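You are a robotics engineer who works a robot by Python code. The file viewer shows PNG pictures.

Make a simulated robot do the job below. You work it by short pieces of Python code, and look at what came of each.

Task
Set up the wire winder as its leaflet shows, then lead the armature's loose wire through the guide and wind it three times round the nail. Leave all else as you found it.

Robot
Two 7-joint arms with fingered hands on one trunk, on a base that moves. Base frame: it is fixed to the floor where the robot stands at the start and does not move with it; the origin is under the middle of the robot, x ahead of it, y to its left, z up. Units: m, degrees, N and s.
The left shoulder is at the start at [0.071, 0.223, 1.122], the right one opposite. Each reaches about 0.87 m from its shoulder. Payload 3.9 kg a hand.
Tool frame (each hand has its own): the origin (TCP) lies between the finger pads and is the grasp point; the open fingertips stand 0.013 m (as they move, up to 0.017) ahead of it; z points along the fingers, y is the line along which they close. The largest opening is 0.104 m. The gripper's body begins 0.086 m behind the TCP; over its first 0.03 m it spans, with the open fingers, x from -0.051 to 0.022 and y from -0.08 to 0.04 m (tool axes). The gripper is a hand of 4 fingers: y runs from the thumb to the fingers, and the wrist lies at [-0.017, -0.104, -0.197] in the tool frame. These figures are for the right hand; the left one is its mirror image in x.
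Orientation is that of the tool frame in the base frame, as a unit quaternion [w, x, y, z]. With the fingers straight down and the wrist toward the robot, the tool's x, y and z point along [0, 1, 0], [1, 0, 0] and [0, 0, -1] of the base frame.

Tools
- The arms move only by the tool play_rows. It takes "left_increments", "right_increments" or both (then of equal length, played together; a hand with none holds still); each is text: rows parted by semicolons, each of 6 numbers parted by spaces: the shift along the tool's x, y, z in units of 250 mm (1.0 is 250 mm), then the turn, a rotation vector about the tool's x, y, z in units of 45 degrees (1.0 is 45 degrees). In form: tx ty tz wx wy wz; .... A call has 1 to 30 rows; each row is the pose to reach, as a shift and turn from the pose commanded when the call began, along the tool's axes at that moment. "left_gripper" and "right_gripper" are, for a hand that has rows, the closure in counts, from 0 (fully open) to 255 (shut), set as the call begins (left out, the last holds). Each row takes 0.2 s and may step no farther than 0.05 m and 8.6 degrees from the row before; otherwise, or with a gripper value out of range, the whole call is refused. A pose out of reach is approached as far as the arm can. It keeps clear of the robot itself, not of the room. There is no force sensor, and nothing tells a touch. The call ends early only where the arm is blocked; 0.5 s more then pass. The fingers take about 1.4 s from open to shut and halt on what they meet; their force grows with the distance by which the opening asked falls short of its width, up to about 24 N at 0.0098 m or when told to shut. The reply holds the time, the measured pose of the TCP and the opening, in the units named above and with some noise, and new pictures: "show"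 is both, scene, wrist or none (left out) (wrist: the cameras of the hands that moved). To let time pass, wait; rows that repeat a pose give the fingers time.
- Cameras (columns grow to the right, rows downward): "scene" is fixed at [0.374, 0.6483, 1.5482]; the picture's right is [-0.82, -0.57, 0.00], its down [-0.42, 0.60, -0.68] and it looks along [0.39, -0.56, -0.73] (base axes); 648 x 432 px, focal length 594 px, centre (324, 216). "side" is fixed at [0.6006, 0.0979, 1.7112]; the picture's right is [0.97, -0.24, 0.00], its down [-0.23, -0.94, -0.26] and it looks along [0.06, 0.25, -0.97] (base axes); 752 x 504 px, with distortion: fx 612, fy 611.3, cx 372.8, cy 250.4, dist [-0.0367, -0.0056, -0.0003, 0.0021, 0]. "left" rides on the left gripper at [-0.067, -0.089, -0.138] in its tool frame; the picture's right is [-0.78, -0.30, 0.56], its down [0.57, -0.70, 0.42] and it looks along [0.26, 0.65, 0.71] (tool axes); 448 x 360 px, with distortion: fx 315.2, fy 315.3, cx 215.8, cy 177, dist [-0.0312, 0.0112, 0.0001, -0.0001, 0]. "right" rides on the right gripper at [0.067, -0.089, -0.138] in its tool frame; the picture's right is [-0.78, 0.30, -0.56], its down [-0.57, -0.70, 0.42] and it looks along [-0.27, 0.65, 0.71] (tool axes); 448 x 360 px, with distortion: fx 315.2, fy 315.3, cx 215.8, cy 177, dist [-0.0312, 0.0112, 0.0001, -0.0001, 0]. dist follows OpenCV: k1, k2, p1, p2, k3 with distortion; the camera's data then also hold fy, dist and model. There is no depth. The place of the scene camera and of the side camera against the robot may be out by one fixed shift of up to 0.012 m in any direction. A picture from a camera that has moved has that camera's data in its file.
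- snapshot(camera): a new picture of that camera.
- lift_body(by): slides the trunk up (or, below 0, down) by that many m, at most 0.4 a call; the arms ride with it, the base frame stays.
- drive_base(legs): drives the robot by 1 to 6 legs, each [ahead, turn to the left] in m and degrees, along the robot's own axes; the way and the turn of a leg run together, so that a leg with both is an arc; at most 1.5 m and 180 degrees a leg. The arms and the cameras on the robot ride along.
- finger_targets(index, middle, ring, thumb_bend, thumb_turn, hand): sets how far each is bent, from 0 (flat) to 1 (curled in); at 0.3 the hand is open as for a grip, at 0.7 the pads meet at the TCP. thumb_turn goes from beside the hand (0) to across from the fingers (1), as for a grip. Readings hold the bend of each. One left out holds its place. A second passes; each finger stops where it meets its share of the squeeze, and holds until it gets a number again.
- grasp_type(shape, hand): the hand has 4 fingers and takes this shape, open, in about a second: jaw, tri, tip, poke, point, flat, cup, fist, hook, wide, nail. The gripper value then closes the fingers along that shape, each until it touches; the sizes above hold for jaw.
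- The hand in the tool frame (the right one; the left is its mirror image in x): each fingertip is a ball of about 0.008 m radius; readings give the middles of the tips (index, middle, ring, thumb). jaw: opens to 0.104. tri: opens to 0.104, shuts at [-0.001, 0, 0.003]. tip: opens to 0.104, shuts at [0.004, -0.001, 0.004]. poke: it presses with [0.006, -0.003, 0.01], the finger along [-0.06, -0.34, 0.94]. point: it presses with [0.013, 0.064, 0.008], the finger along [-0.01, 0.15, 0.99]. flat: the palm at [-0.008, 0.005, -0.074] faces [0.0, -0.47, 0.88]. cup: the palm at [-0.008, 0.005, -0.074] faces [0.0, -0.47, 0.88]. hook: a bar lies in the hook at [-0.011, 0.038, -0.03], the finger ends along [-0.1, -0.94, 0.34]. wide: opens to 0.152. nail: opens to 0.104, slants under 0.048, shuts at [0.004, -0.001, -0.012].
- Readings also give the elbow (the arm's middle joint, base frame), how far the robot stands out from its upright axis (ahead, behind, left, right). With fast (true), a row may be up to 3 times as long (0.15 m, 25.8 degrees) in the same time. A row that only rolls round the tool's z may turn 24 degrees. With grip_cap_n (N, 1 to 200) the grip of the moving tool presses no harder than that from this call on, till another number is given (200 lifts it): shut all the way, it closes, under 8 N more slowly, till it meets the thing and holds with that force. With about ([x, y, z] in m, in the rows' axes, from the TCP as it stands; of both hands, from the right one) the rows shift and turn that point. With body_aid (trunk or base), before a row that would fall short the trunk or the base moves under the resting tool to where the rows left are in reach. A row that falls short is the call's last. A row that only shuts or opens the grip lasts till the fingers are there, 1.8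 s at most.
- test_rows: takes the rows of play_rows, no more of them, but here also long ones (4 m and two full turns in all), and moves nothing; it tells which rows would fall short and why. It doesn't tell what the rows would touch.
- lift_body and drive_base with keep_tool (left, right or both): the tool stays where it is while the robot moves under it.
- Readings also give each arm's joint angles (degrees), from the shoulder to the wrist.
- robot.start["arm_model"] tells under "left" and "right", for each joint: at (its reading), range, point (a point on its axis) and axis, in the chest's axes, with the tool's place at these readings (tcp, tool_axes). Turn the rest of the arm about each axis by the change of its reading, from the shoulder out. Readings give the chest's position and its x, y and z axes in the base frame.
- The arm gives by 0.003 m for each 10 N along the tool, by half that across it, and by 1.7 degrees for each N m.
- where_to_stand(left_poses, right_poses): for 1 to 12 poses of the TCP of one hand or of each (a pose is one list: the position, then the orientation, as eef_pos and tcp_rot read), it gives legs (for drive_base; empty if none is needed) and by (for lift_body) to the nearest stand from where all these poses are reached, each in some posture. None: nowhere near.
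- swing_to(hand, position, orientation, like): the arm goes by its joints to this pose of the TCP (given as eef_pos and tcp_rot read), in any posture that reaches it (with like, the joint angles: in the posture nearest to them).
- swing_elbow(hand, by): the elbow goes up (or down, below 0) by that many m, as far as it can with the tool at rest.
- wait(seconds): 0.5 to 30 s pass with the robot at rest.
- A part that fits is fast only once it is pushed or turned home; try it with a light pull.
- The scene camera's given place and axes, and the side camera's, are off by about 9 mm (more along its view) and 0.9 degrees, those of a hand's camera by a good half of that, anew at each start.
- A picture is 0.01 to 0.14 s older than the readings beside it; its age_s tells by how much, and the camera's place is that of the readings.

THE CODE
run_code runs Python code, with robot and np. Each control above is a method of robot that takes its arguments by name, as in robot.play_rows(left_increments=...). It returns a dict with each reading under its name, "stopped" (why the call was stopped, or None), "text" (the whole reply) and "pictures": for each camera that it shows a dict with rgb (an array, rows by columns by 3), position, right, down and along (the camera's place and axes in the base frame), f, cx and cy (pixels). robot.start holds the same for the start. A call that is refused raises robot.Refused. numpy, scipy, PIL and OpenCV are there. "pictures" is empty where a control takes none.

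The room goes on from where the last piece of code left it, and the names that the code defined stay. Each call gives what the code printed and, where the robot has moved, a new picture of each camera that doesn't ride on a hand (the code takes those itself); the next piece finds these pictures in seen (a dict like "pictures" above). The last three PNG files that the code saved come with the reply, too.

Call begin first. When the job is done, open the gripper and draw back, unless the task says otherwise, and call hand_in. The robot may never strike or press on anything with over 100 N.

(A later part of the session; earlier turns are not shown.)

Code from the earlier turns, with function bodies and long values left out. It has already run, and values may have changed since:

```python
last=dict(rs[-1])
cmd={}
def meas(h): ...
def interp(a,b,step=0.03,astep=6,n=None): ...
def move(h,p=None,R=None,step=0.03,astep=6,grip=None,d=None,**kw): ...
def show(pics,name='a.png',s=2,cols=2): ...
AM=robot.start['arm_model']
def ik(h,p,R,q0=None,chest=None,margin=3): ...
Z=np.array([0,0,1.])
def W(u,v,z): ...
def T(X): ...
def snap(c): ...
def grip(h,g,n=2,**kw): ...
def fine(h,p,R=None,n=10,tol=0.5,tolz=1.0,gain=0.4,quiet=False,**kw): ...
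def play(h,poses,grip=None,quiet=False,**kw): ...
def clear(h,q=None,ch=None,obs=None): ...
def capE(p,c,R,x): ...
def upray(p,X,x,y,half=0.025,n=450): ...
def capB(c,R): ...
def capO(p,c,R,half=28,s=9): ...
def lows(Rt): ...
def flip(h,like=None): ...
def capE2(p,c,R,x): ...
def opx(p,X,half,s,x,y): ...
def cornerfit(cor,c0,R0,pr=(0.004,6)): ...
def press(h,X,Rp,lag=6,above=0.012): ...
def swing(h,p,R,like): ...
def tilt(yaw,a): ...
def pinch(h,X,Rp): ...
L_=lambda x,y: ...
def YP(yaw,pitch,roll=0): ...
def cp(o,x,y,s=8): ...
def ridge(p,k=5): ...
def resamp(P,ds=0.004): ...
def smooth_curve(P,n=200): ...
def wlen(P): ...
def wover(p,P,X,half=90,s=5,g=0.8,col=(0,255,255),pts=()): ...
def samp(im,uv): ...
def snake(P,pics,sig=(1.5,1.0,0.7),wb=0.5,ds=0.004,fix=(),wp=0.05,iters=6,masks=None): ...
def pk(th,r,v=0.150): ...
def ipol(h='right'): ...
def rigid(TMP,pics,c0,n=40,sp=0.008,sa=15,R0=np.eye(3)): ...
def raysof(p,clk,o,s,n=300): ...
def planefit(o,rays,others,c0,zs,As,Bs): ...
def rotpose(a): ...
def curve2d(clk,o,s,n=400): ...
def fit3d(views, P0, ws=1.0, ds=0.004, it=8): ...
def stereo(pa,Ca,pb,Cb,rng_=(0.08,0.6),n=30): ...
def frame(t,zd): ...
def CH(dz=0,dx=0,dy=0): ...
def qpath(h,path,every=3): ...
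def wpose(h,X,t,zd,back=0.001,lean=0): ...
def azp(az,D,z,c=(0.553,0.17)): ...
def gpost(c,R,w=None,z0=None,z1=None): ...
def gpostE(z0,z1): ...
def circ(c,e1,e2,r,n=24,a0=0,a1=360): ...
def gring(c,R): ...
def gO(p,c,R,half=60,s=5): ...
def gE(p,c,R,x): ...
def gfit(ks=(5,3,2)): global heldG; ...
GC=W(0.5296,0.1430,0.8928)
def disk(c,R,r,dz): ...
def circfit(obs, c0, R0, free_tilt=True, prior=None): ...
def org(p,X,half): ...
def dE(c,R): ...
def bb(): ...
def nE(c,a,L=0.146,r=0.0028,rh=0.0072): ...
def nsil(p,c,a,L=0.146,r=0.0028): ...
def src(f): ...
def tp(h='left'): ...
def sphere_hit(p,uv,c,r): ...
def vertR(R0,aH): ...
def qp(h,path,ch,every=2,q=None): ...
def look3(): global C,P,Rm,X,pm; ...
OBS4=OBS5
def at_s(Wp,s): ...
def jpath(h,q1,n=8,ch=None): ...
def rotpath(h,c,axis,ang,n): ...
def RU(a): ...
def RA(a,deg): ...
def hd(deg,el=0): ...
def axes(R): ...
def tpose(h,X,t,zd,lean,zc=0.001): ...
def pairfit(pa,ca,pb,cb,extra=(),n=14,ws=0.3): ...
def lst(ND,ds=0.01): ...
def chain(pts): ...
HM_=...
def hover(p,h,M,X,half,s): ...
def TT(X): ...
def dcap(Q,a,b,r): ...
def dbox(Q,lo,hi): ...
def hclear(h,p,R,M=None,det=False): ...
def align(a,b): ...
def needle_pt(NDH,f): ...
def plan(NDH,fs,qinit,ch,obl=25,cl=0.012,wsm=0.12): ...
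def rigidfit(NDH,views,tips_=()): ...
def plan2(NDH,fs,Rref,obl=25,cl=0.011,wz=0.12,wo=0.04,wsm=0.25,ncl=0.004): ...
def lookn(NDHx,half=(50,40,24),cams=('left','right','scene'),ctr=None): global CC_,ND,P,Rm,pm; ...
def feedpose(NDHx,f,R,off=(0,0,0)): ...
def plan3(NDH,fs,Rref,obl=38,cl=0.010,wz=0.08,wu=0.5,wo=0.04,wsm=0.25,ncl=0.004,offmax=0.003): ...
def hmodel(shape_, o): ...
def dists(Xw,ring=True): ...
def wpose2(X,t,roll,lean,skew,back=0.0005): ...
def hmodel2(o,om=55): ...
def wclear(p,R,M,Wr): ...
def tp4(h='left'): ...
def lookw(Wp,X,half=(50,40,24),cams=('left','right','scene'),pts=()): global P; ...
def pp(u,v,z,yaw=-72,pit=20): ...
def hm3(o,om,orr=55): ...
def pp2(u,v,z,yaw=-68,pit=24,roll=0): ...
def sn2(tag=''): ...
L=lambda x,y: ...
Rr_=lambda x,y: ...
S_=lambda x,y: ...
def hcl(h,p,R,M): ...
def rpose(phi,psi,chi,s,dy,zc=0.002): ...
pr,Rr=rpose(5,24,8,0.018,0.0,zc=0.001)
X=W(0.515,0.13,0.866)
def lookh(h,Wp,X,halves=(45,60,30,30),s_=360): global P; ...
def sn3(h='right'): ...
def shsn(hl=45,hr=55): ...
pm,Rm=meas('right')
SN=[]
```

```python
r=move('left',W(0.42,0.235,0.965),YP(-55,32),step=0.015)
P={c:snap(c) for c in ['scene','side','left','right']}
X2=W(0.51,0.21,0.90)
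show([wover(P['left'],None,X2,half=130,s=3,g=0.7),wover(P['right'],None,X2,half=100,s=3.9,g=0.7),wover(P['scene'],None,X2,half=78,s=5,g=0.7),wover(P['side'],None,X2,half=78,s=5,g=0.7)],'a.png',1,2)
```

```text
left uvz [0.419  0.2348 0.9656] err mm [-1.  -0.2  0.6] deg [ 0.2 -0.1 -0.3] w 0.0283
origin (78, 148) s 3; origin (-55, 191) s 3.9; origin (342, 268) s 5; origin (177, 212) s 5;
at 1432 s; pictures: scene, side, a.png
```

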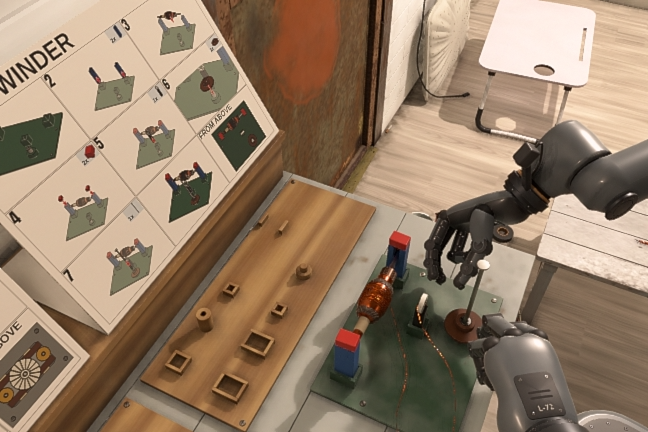

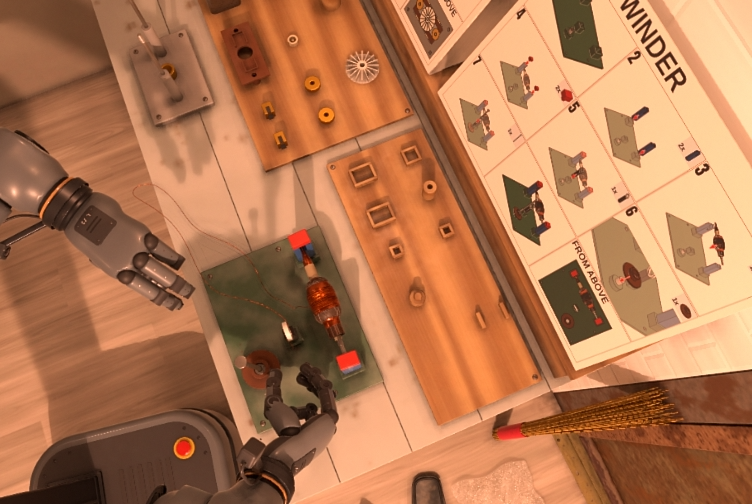

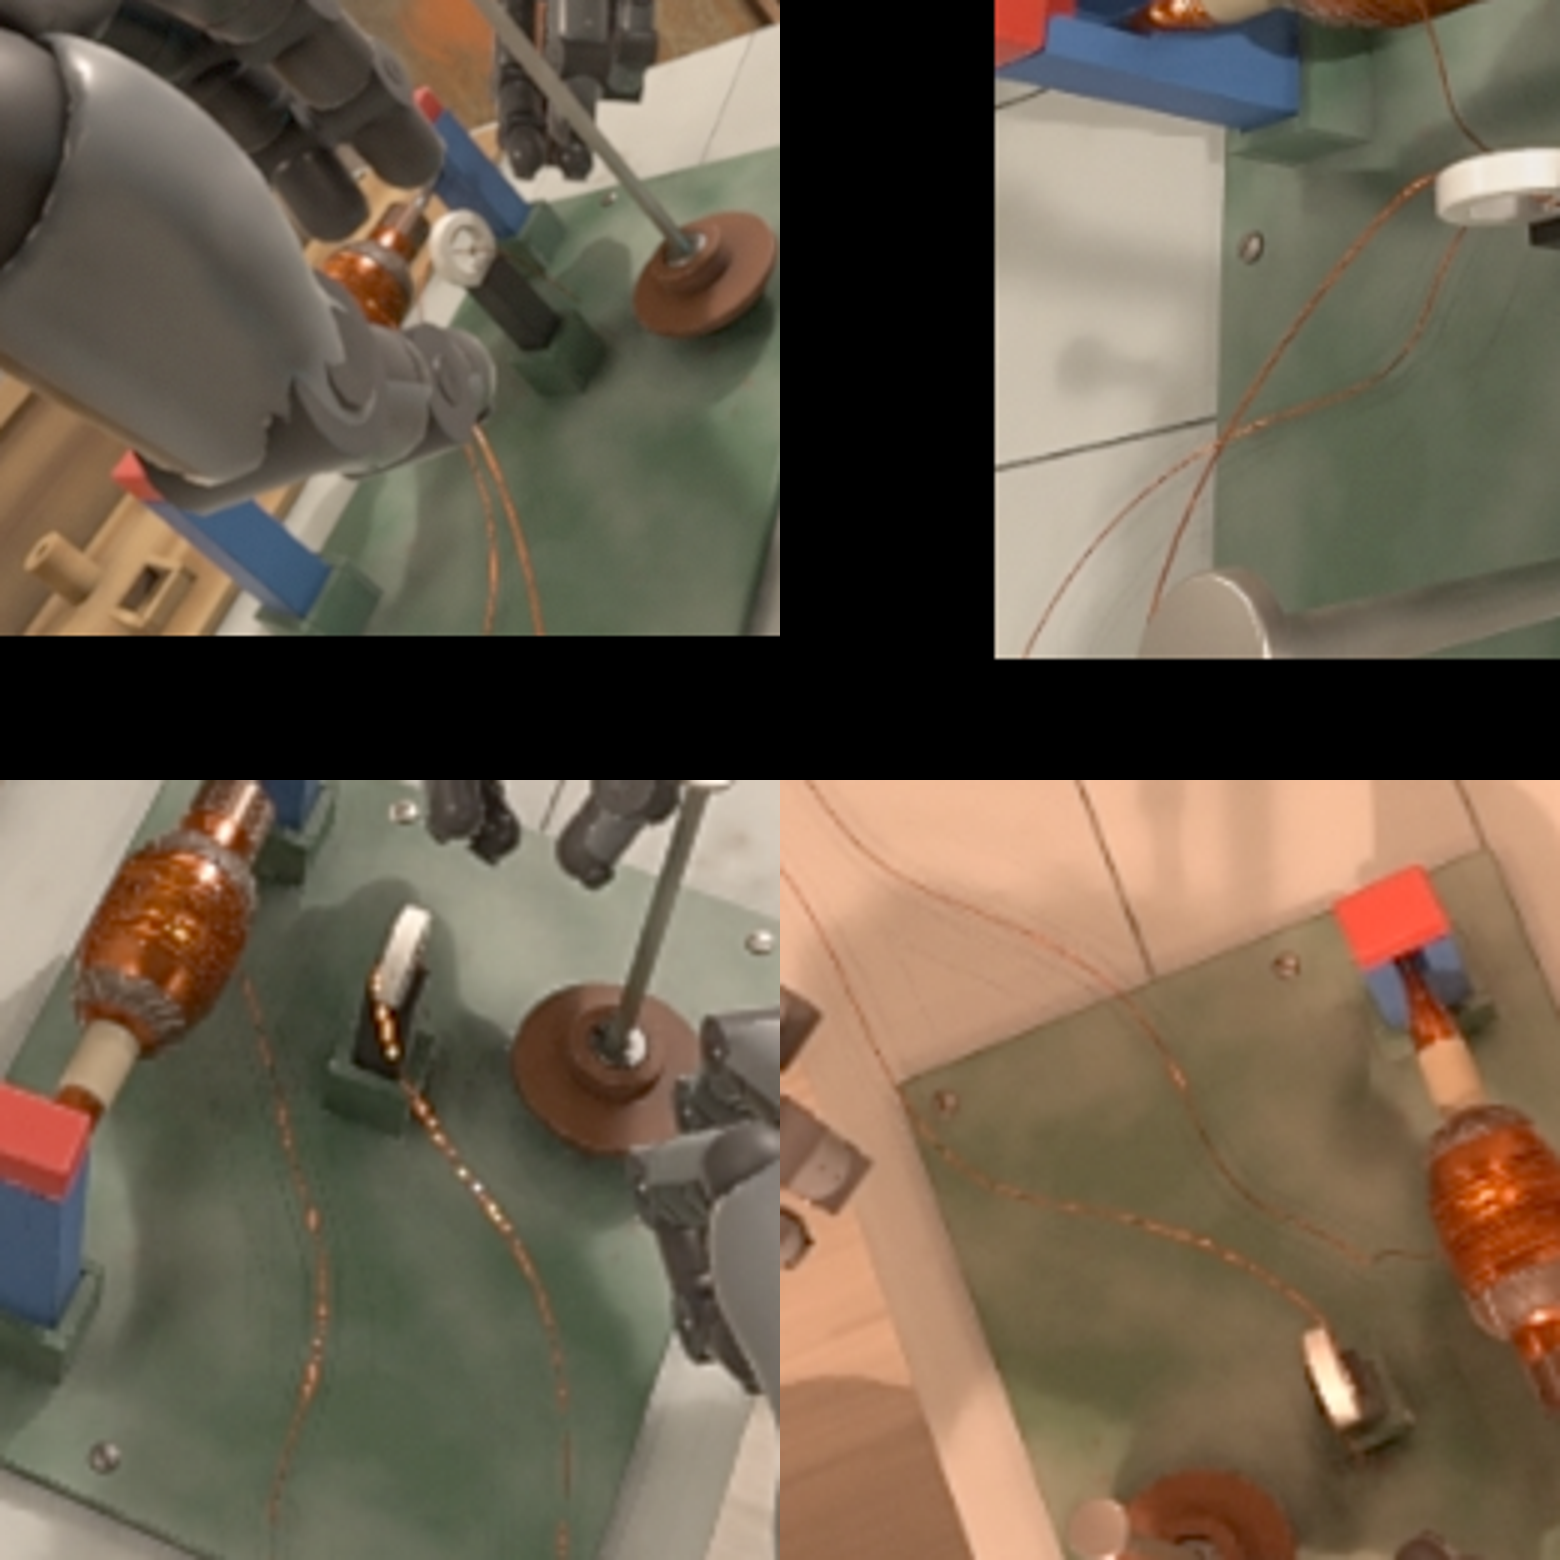

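```python
cS=curve2d([(378,195),(383,235),(395,280),(420,325),(462,388),(505,445),(535,500),(556,570),(566,660),(565,770)],(342,268),5)
cD=curve2d([(548,560),(530,528),(490,495),(430,462),(360,443),(290,428),(220,410),(160,370),(125,320),(95,265),(60,195),(10,100)],(177,212),5)
cR=curve2d([(655,177),(620,195),(570,255),(520,320),(470,395),(430,465),(395,550),(372,620)],(-55,191),3.9)
cL=curve2d([(478,428),(500,475),(520,540),(540,630)],(78,148),3)
P0_=np.array([W(0.533,0.146,0.888),W(0.535,0.16,0.897),W(0.52,0.185,0.905),W(0.49,0.21,0.905),W(0.465,0.24,0.895),W(0.455,0.28,0.875)])
RL=fit3d([(P['scene'],cS),(P['side'],cD),(P['right'],cR),(P['left'],cL)],P0_,ws=1,it=20)
lst(RL,0.01)
show([wover(P['left'],RL,X2,half=130,s=2.6,g=0.7),wover(P['right'],RL,X2,half=100,s=3.4,g=0.7),wover(P['scene'],RL,X2,half=78,s=4.35,g=0.7),wover(P['side'],RL,X2,half=78,s=4.35,g=0.7)],'a.png',1,2)
```

```text
rms px 0.25
0.0 [0.5325 0.1396 0.9051] [-0.13 -0.98  0.17] [ 39.   89.3 127. ] [-0.66  0.71  0.24]
0.01 [0.5333 0.1494 0.9033] [ 0.02 -0.98  0.18] [ 45.2  81.9 124.5] [-0.54  0.79  0.28]
0.02 [0.5319 0.1591 0.9014] [ 0.27 -0.94  0.19] [ 49.5  73.5 121.4] [-0.31  0.89  0.33]
0.03 [0.5279 0.168  0.8996] [ 0.49 -0.86  0.15] [ 51.4  64.3 117.9] [-0.08  0.92  0.39]
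0.04 [0.5224 0.1763 0.8987] [ 0.6  -0.8   0.03] [ 51.5  55.4 113.5] [0.04 0.87 0.5 ]
0.05 [0.5159 0.1839 0.8989] [ 0.69 -0.73 -0.06] [ 50.6  47.1 108. ] [0.15 0.81 0.57]
0.06 [0.5087 0.1908 0.8997] [ 0.75 -0.66 -0.08] [ 48.6  39.2 102.2] [0.24 0.78 0.58]
0.07 [0.501  0.1971 0.9003] [ 0.79 -0.61 -0.04] [45.8 31.4 96.6] [0.3  0.79 0.54]
0.08 [0.4929 0.203  0.9004] [ 0.82 -0.57  0.03] [42.5 23.4 91.5] [0.35 0.81 0.47]
0.09 [0.4847 0.2086 0.8996] [ 0.82 -0.56  0.12] [38.9 15.2 87.2] [0.36 0.85 0.39]
0.1 [0.4766 0.2142 0.8979] [ 0.78 -0.58  0.23] [35.5  6.4 83.8] [0.31 0.9  0.29]
0.11 [0.4692 0.2203 0.895 ] [ 0.69 -0.63  0.35] [32.8 -2.9 81.4] [0.21 0.96 0.19]
0.12 [0.4628 0.2269 0.8911] [ 0.59 -0.69  0.41] [ 31.4 -12.7  79.9] [0.09 0.99 0.13]
0.13 [0.4574 0.2341 0.8868] [ 0.49 -0.75  0.44] [ 31.  -22.6  78.8] [-0.02  0.99  0.1 ]
0.14 [0.453  0.2419 0.8823] [ 0.41 -0.79  0.46] [ 31.7 -32.5  77.9] [-0.11  0.99  0.07]
0.15 [0.4492 0.2498 0.8776] [ 0.35 -0.8   0.5 ] [ 33.1 -42.4  77.4] [-0.17  0.99  0.03]
0.16 [0.446  0.2577 0.8724] [ 0.29 -0.79  0.54] [ 35.  -52.2  77.4] [-0.21  0.98 -0.02]
0.17 [0.4434 0.2657 0.8669] [ 0.22 -0.79  0.57] [ 37.4 -61.9  77.9] [-0.27  0.96 -0.08]
0.18 [0.4416 0.2734 0.8611] [ 0.17 -0.79  0.59] [ 40.3 -71.3  78.9] [-0.31  0.94 -0.11]
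0.17986973715870974
origin (78, 148) s 2.6; origin (-55, 191) s 3.4; origin (342, 268) s 4.35; origin (177, 212) s 4.35;
at 1432 s; pictures: a.png
```

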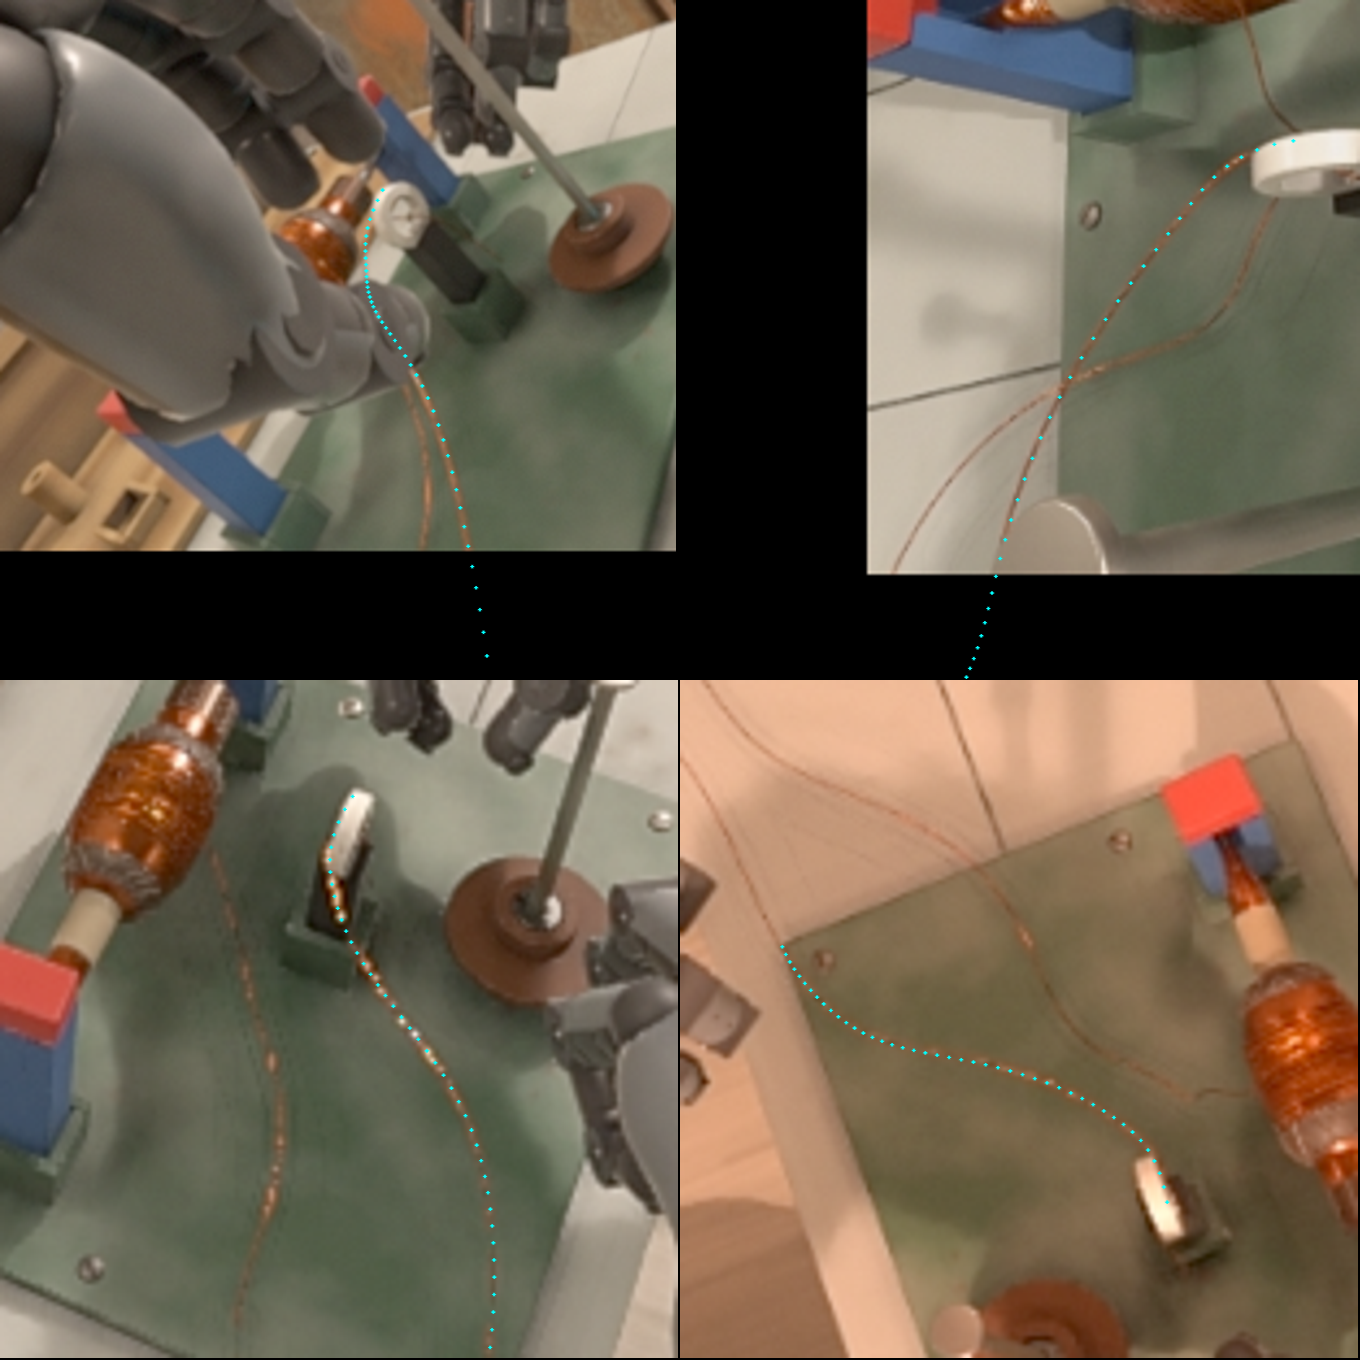

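```python
print(last['left_joint angles'])
Xg,tg=at_s(RL,0.072)
for pit in (0,15,30):
  for lean in (0,12):
    y0=np.cross(Z,tg); y0/=np.linalg.norm(y0)
    zd=-Z*np.cos(np.radians(pit))+y0*np.sin(np.radians(pit))
    p,R=tpose('left',Xg,tg,zd,lean,zc=0)
    out=[]
    for (u,v,z,dy) in [(0.501,0.197,0.900,0),(0.524,0.19,0.897,-20),(0.538,0.175,0.893,-40)]:
        R2=RA(Z,dy)@R; p2=W(u,v,z); q,e=ik('left',p2,R2,np.array(last['left_joint angles']))
        d=hclear('left',p2,R2,hmodel('tri',14) if dy==0 else HM_,True)
        out.append((q.round(0).tolist(),round(e,1),min(d.items(),key=lambda x:x[1])))
    print(pit,lean,T(R[:,2]).round(2),T(R[:,1]).round(2)); [print('    ',o) for o in out]
```

```text
[17.6, 94.9, -84.8, 117.5, 55.9, 38.8, -4.7]
0 0 [-0.02  0.02 -1.  ] [0.6 0.8 0. ]
     ([-3.0, 18.0, -11.0, 106.0, 161.0, 90.0, -108.0], np.float64(0.0), ('nail', 5))
     ([-1.0, 28.0, -33.0, 100.0, -14.0, -78.0, 81.0], np.float64(0.0), ('nail', 10))
     ([16.0, 54.0, -59.0, 104.0, 2.0, -64.0, 91.0], np.float64(0.0), ('arm', 5))
0 12 [ 0.14 -0.11 -0.98] [0.6 0.8 0. ]
     ([-12.0, 13.0, -6.0, 112.0, 161.0, 76.0, -107.0], np.float64(0.0), ('nail', 17))
     ([-12.0, -20.0, 18.0, 109.0, 161.0, 54.0, -160.0], np.float64(7.6), ('post', 22))
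     ([86.0, 51.0, -144.0, 103.0, 161.0, 39.0, 2.0], np.float64(44.3), ('arm', 6))
15 0 [ 0.13  0.22 -0.97] [0.59 0.77 0.26]
     ([6.0, 32.0, -33.0, 104.0, 158.0, 98.0, -87.0], np.float64(0.0), ('nail', -13))
     ([2.0, 37.0, -31.0, 107.0, 161.0, 79.0, -98.0], np.float64(0.0), ('nail', -6))
     ([-15.0, 10.0, -4.0, 107.0, 161.0, 46.0, -146.0], np.float64(1.2), ('nail', 2))
15 12 [ 0.3   0.09 -0.95] [0.59 0.77 0.26]
     ([3.0, 40.0, -36.0, 109.0, 161.0, 89.0, -74.0], np.float64(0.0), ('nail', 6))
     ([-6.0, 38.0, -25.0, 110.0, 161.0, 65.0, -93.0], np.float64(0.0), ('nail', 14))
     ([-2.0, 49.0, -34.0, 108.0, 161.0, 48.0, -90.0], np.float64(16.1), ('guide', 10))
30 0 [ 0.28  0.42 -0.87] [0.53 0.68 0.5 ]
     ([-5.0, 14.0, -27.0, 102.0, 124.0, 90.0, -93.0], np.float64(0.0), ('nail', -11))
     ([-0.0, 34.0, -37.0, 106.0, 139.0, 80.0, -90.0], np.float64(0.0), ('nail', -5))
     ([11.0, 51.0, -53.0, 107.0, 148.0, 68.0, -82.0], np.float64(0.0), ('nail', 3))
30 12 [ 0.44  0.28 -0.85] [0.53 0.68 0.5 ]
     ([3.0, 35.0, -43.0, 106.0, 140.0, 94.0, -72.0], np.float64(0.0), ('nail', 11))
     ([-3.0, 40.0, -38.0, 109.0, 139.0, 70.0, -78.0], np.float64(0.0), ('nail', 18))
     ([3.0, 53.0, -45.0, 108.0, 143.0, 53.0, -74.0], np.float64(0.0), ('guide', 10))
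at 1432 s; pictures: none, as the robot has not moved
```

```python
for pit in (-10,0,12):
  for lean in (0,10):
    y0=np.cross(Z,tg); y0/=np.linalg.norm(y0)
    zd=-Z*np.cos(np.radians(pit))+y0*np.sin(np.radians(pit))
    p,R=tpose('right',Xg,-tg,zd,-lean,zc=0)
    out=[]; q=np.array(last['right_joint angles'])
    for (u,v,z,dy) in [(0.4994,0.198,0.900,0),(0.524,0.19,0.897,-20),(0.538,0.175,0.893,-40)]:
        R2=RA(Z,dy)@R; p2=W(u,v,z); q,e=ik('right',p2,R2,q)
        d=hclear('right',p2,R2,hmodel('tri',14) if dy==0 else HM_,True)
        out.append((q.round(0).tolist(),round(e,1),d,round(clear('right',q,obs=OBS4),3)))
    print(pit,lean,T(R[:,2]).round(2),T(R[:,1]).round(2)); [print('    ',o) for o in out]
print(AM['right']['range'])
```

```text
-10 0 [-0.13 -0.12 -0.98] [ 0.59  0.79 -0.17]
     ([61.0, -12.0, -87.0, 48.0, 56.0, -43.0, 21.0], np.float64(0.0), {'arm': 37, 'post': 30, 'nail': 23, 'plate': 61, 'guide': 39}, np.float64(0.047))
     ([62.0, -15.0, -90.0, 42.0, 48.0, -44.0, 45.0], np.float64(0.0), {'arm': 15, 'post': 18, 'nail': 26, 'plate': 60, 'guide': 18}, np.float64(0.045))
     ([62.0, -16.0, -93.0, 39.0, 43.0, -49.0, 69.0], np.float64(0.0), {'arm': -2, 'post': 31, 'nail': 25, 'plate': 56, 'guide': 4}, np.float64(0.04))
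-10 10 [ 0.01 -0.22 -0.97] [ 0.59  0.79 -0.17]
     ([60.0, -13.0, -90.0, 50.0, 42.0, -46.0, 27.0], np.float64(0.0), {'arm': 47, 'post': 34, 'nail': 31, 'plate': 60, 'guide': 39}, np.float64(0.054))
     ([65.0, -20.0, -98.0, 38.0, 46.0, -47.0, 49.0], np.float64(0.0), {'arm': 19, 'post': 19, 'nail': 35, 'plate': 59, 'guide': 18}, np.float64(0.053))
     ([69.0, -20.0, -107.0, 38.0, 53.0, -51.0, 72.0], np.float64(8.0), {'arm': 0, 'post': 24, 'nail': 36, 'plate': 55, 'guide': 4}, np.float64(0.047))
0 0 [-0.02  0.02 -1.  ] [0.6 0.8 0. ]
     ([58.0, -4.0, -91.0, 60.0, 41.0, -33.0, 34.0], np.float64(0.0), {'arm': 42, 'post': 35, 'nail': 7, 'plate': 63, 'guide': 39}, np.float64(0.034))
     ([55.0, -7.0, -89.0, 54.0, 25.0, -40.0, 59.0], np.float64(0.0), {'arm': 20, 'post': 24, 'nail': 10, 'plate': 61, 'guide': 18}, np.float64(0.031))
     ([54.0, -11.0, -90.0, 48.0, 18.0, -50.0, 80.0], np.float64(0.0), {'arm': 4, 'post': 33, 'nail': 11, 'plate': 57, 'guide': 5}, np.float64(0.028))
0 10 [ 0.11 -0.09 -0.99] [0.6 0.8 0. ]
     ([55.0, -6.0, -92.0, 60.0, 26.0, -39.0, 40.0], np.float64(0.0), {'arm': 50, 'post': 39, 'nail': 18, 'plate': 62, 'guide': 39}, np.float64(0.038))
     ([55.0, -12.0, -92.0, 50.0, 20.0, -47.0, 60.0], np.float64(0.0), {'arm': 23, 'post': 24, 'nail': 22, 'plate': 60, 'guide': 18}, np.float64(0.038))
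     ([59.0, -19.0, -98.0, 39.0, 25.0, -54.0, 79.0], np.float64(0.0), {'arm': 6, 'post': 28, 'nail': 26, 'plate': 56, 'guide': 4}, np.float64(0.038))
12 0 [ 0.1   0.18 -0.98] [0.59 0.78 0.21]
     ([51.0, 2.0, -92.0, 63.0, 15.0, -21.0, 53.0], np.float64(0.0), {'arm': 48, 'post': 43, 'nail': -9, 'plate': 61, 'guide': 37}, np.float64(0.016))
     ([44.0, -4.0, -85.0, 57.0, -3.0, -34.0, 71.0], np.float64(0.0), {'arm': 24, 'post': 34, 'nail': -4, 'plate': 61, 'guide': 19}, np.float64(0.014))
     ([43.0, -10.0, -85.0, 50.0, -10.0, -48.0, 89.0], np.float64(0.0), {'arm': 11, 'post': 38, 'nail': -3, 'plate': 57, 'guide': 5}, np.float64(0.012))
12 10 [ 0.24  0.08 -0.97] [0.59 0.78 0.21]
     ([49.0, -0.0, -92.0, 63.0, 1.0, -30.0, 58.0], np.float64(0.0), {'arm': 51, 'post': 47, 'nail': 7, 'plate': 61, 'guide': 39}, np.float64(0.023))
     ([46.0, -8.0, -90.0, 54.0, -7.0, -43.0, 73.0], np.float64(0.0), {'arm': 27, 'post': 33, 'nail': 11, 'plate': 61, 'guide': 18}, np.float64(0.021))
     ([49.0, -16.0, -94.0, 43.0, -3.0, -55.0, 89.0], np.float64(0.0), {'arm': 12, 'post': 33, 'nail': 13, 'plate': 57, 'guide': 4}, np.float64(0.023))
[[-66.0, 170.0], [-23.0, 147.0], [-147.0, 147.0], [2.0, 144.0], [-164.0, 164.0], [-115.0, 115.0], [-172.0, 172.0]]
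at 1432 s; pictures: none, as the robot has not moved
```

```python
pL,RLo=W(0.375,0.30,0.945),YP(-42,42)
pathL=interp(cmd['left'],(pL,RLo),0.02,5); qpath('left',pathL,2)
y0=np.cross(Z,tg); y0/=np.linalg.norm(y0)
pf,Rf=tpose('right',Xg,-tg,-Z+0.03*y0,-8,zc=0)
print(T(pf),[T(Rf[:,i]).round(2) for i in range(3)])
a=cmd['right']; b=(W(0.515,0.06,0.96),Rr); c=(W(0.52,0.10,1.02),interp((a[0],Rr),(a[0],Rf),n=2)[0][1]); d=(W(0.505,0.19,1.0),Rf); e=(pf+0.035*Z,Rf)
pathR=interp(a,b,0.02,5)+interp(b,c,0.02,5)+interp(c,d,0.02,5)+interp(d,e,0.02,5)
print([round(hclear('right',p,R,hmodel('tri',19))*1000) for p,R in pathR])
qpath('right',pathR+[(pf,Rf)],3)
```

```text
0 [ 15.  95. -85. 117.  59.  43.  -8.] 0.0 0.126
2 [ 11.  94. -86. 114.  62.  53. -11.] 0.0 0.138
4 [  6.  92. -88. 111.  64.  62. -13.] 0.0 0.161
[0.499  0.1986 0.9003] [array([-0.79,  0.6 , -0.11]), array([0.6 , 0.8 , 0.03]), array([ 0.11, -0.04, -0.99])]
[17, 20, 29, 36, 33, 31, 29, 28, 27, 27, 28, 30, 32, 35, 38, 34, 31, 28, 27, 27, 28, 30, 34, 38, 43, 49, 45, 38, 32, 28]
0 [ 18.  11. -56.  82.  18. -37.  99.] 0.0 0.102
3 [ 18.  16. -54.  94.  20. -45.  99.] 0.0 0.141
6 [ 25.  18. -58.  95.  23. -47.  91.] 0.0 0.143
9 [ 32.  20. -61.  95.  26. -49.  83.] 0.0 0.147
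12 [ 38.  20. -65.  96.  28. -50.  75.] 0.0 0.155
15 [ 45.  19. -69.  94.  30. -51.  66.] 0.0 0.156
18 [ 50.  16. -74.  91.  30. -51.  59.] 0.0 0.144
21 [ 56.  12. -79.  86.  31. -50.  51.] 0.0 0.137
24 [ 61.   7. -83.  82.  31. -49.  43.] 0.0 0.134
27 [ 60.   2. -87.  75.  29. -46.  41.] 0.0 0.101
30 [ 55.  -4. -91.  61.  25. -37.  42.] 0.0 0.035
at 1432 s; pictures: none, as the robot has not moved
```

```python
r=play('left',pathL)
r=play('right',pathR)
r=fine('right',pf+0.03*Z,Rf,n=3)
print(tp4('right'))
lookh('right',RL,Xg,halves=(70,70,45,45))
```

```text
left uvz [0.374  0.3    0.9461] err mm [-1.   0.   1.1] deg [ 0.2 -0.1 -0.6] w 0.0283
right uvz [0.5    0.2025 0.9363] err mm [0.9 3.9 1. ] deg [-0.1  0.   0.2] w 0.0208
right uvz [0.5004 0.1988 0.9302] off [ 1.4  0.2 -0.1] [0.03 0.07 0.12] w 0.0208 it 2
([[8.4, 18.8, 3.2], [-11.3, 19.2, 4.1], [-30.7, -6.8, -54.2], [0.3, -19.2, 3.3]], [0.62, 0.62, 0.95, 0.62, 1.0])
origin (184, 140) s 5.142857142857143; origin (117, 186) s 5.142857142857143; origin (386, 297) s 8.0; origin (205, 256) s 8.0;
at 1442 s; pictures: scene, side, a.png
```

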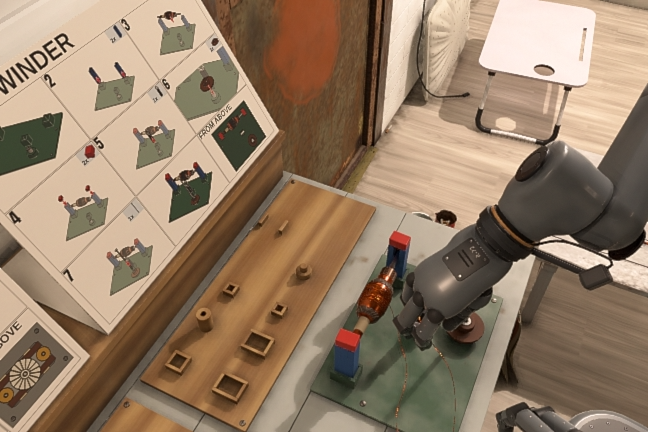

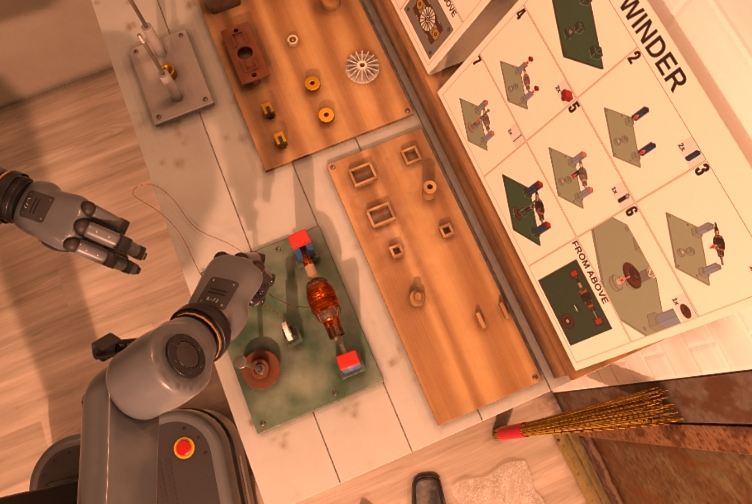

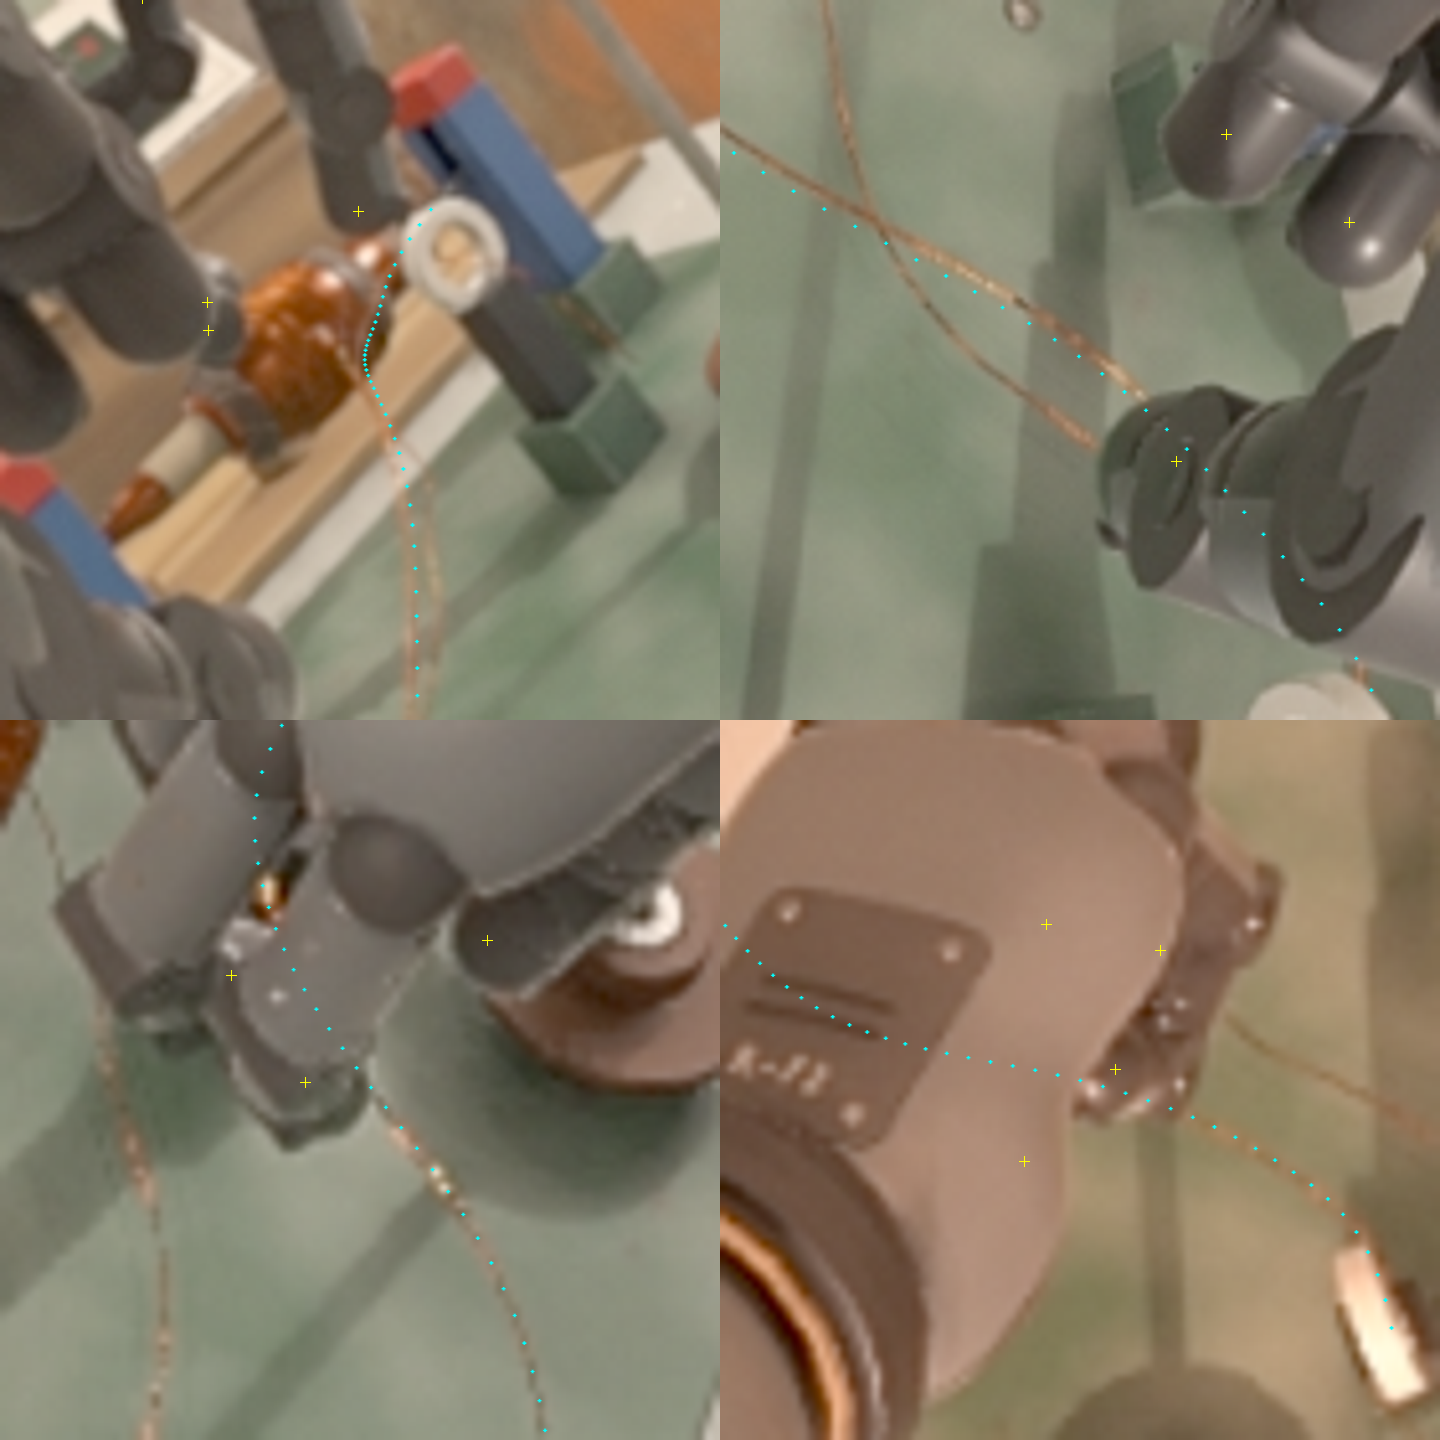

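```python
r=fine('right',pf,Rf,step=0.008,n=5)
grip('right',222,2); print(tp('right'))
lookh('right',RL,Xg,halves=(45,50,30,30))
```

```text
right uvz [0.499  0.1979 0.9003] off [-0.  -0.7 -0. ] [-0.12  0.    0.11] w 0.0208 it 4
[[7.7, 15.0, 3.5], [-10.7, 15.4, 2.6], [0.3, -15.1, 2.6]]
origin (209, 165) s 8.0; origin (170, 194) s 7.2; origin (401, 312) s 12.0; origin (220, 271) s 12.0;
at 1447 s; pictures: scene, side, a.png
```

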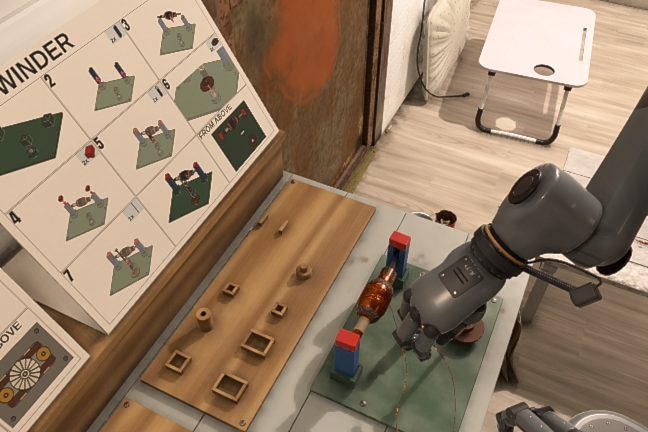

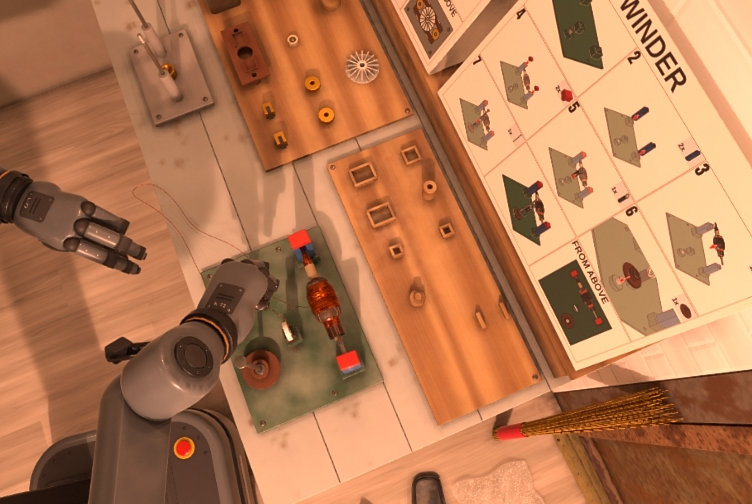

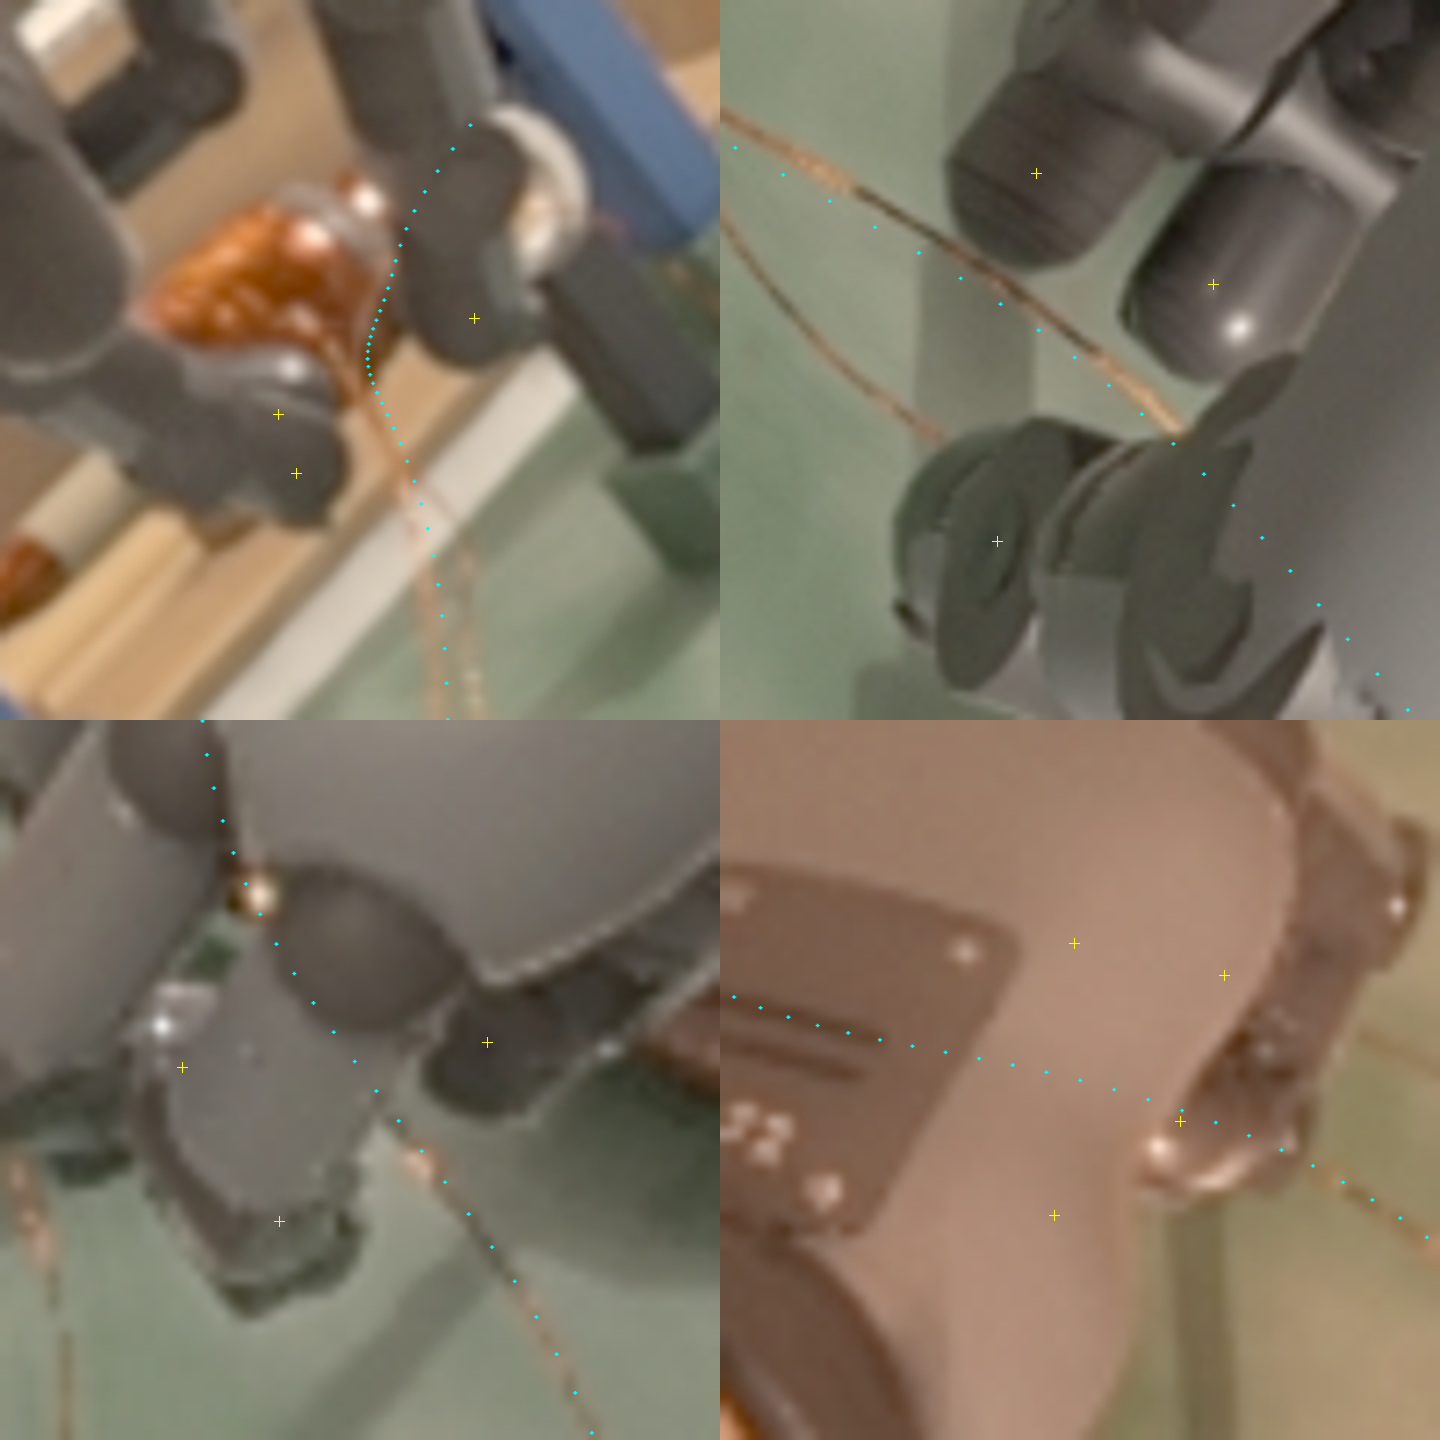

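```python
SN=[]
r=move('right',d=0.0015*Rf[:,1]+0.0008*Z); sn3()
grip('right',255,5,grip_cap_n=6); print(tp('right')); sn3()
grip('right',255,3,grip_cap_n=6); print(tp('right')); sn3()
shsn(60,55)
```

```text
right uvz [0.4992 0.2001 0.9005] err mm [-0.3  3.  -0.9] deg [-0.4  0.   0.2] w 0.0136
[[6.3, 3.7, 4.3], [-10.4, 0.6, 2.9], [-0.6, -4.2, 4.3]]
[[6.3, 3.7, 4.3], [-10.4, 0.6, 2.9], [-0.6, -4.2, 4.3]]
origin (193, 151) s 3.6666666666666665; origin (194, 151) s 3.6666666666666665; origin (194, 151) s 3.6666666666666665; origin (165, 189) s 4.0; origin (164, 189) s 4.0; origin (165, 189) s 4.0;
at 1450 s; pictures: scene, side, a.png
```

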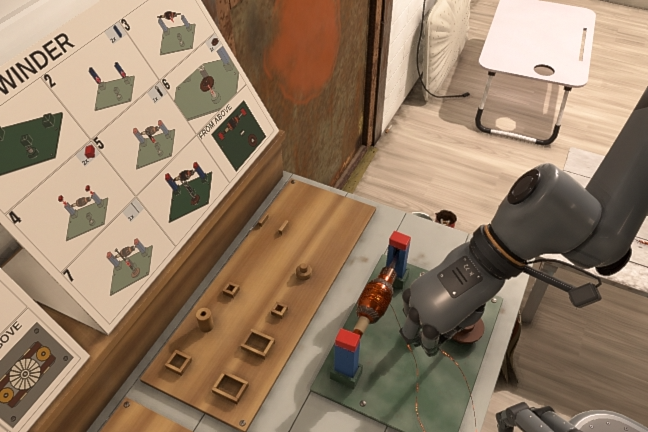

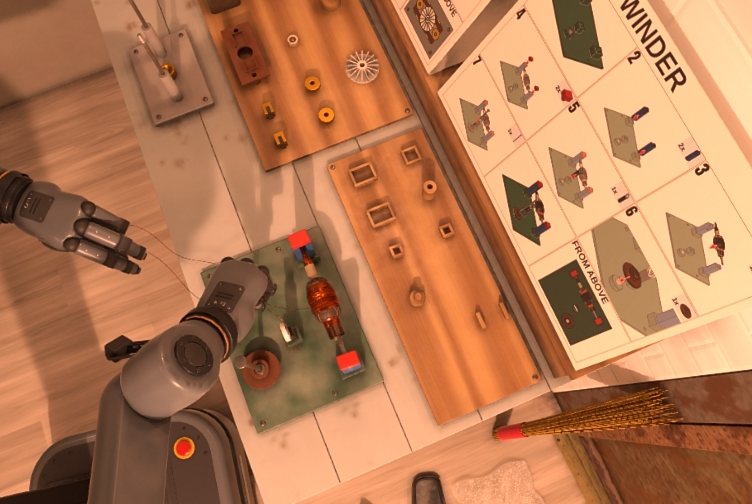

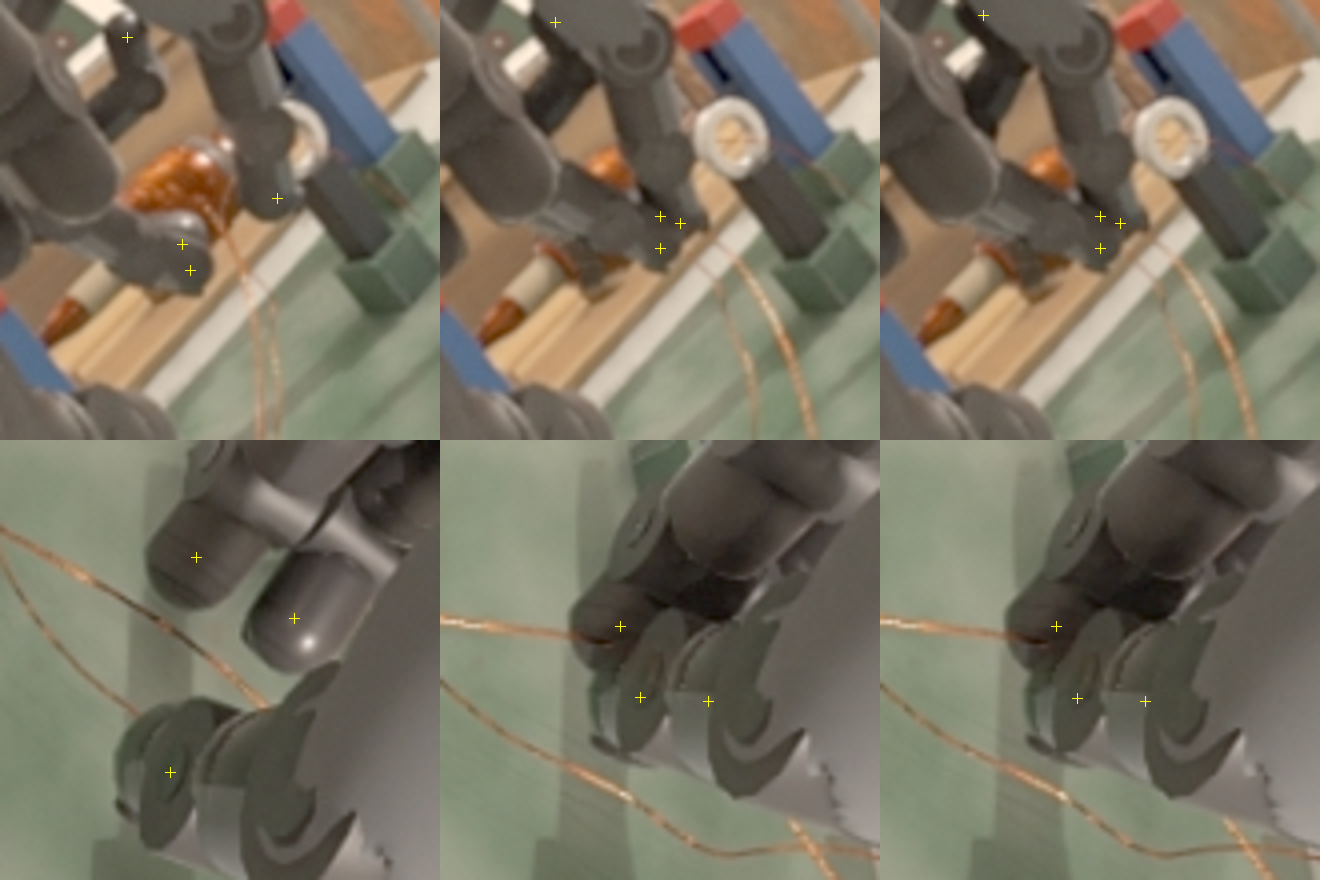

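```python
offR=cmd['right'][0]-pf
fd=[(pf,Rf),(W(0.513,0.196,0.898),RA(Z,-9)@Rf),(W(0.525,0.190,0.896),RA(Z,-18)@Rf),(W(0.533,0.183,0.894),RA(Z,-27)@Rf),(W(0.538,0.176,0.892),RA(Z,-35)@Rf)]
for p,R in fd: print(T(p),hclear('right',p,R,HM_,True))
SN=[]; sn3()
for a,b in zip(fd[:2],fd[1:3]):
    r=play('right',[(p+offR,R) for p,R in interp(a,b,0.004,3)]); sn3()
XF=W(0.515,0.13,0.875)
show([wover(s[1],None,XF,half=55,s=5,g=0.6) for s in SN]+[wover(s[2],None,GC,half=90,s=3,g=0.6) for s in SN],'a.png',1,3)
```

```text
[0.499  0.1986 0.9003] {'arm': 51, 'post': 43, 'nail': 15, 'plate': 63, 'guide': 34}
[0.513 0.196 0.898] {'arm': 37, 'post': 29, 'nail': 15, 'plate': 61, 'guide': 26}
[0.525 0.19  0.896] {'arm': 22, 'post': 25, 'nail': 16, 'plate': 59, 'guide': 18}
[0.533 0.183 0.894] {'arm': 12, 'post': 21, 'nail': 17, 'plate': 57, 'guide': 11}
[0.538 0.176 0.892] {'arm': 6, 'post': 26, 'nail': 17, 'plate': 55, 'guide': 6}
right uvz [0.514  0.1979 0.8984] err mm [ 0.6  3.3 -0.6] deg [-0.1  0.1  0.1] w 0.0
right uvz [0.5257 0.1908 0.8973] err mm [0.2 2.3 0.3] deg [0.1 0.1 0.1] w 0.0
origin (240, 137) s 5; origin (240, 137) s 5; origin (240, 137) s 5; origin (178, 249) s 3; origin (173, 243) s 3; origin (166, 232) s 3;
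at 1453 s; pictures: scene, side, a.png
```

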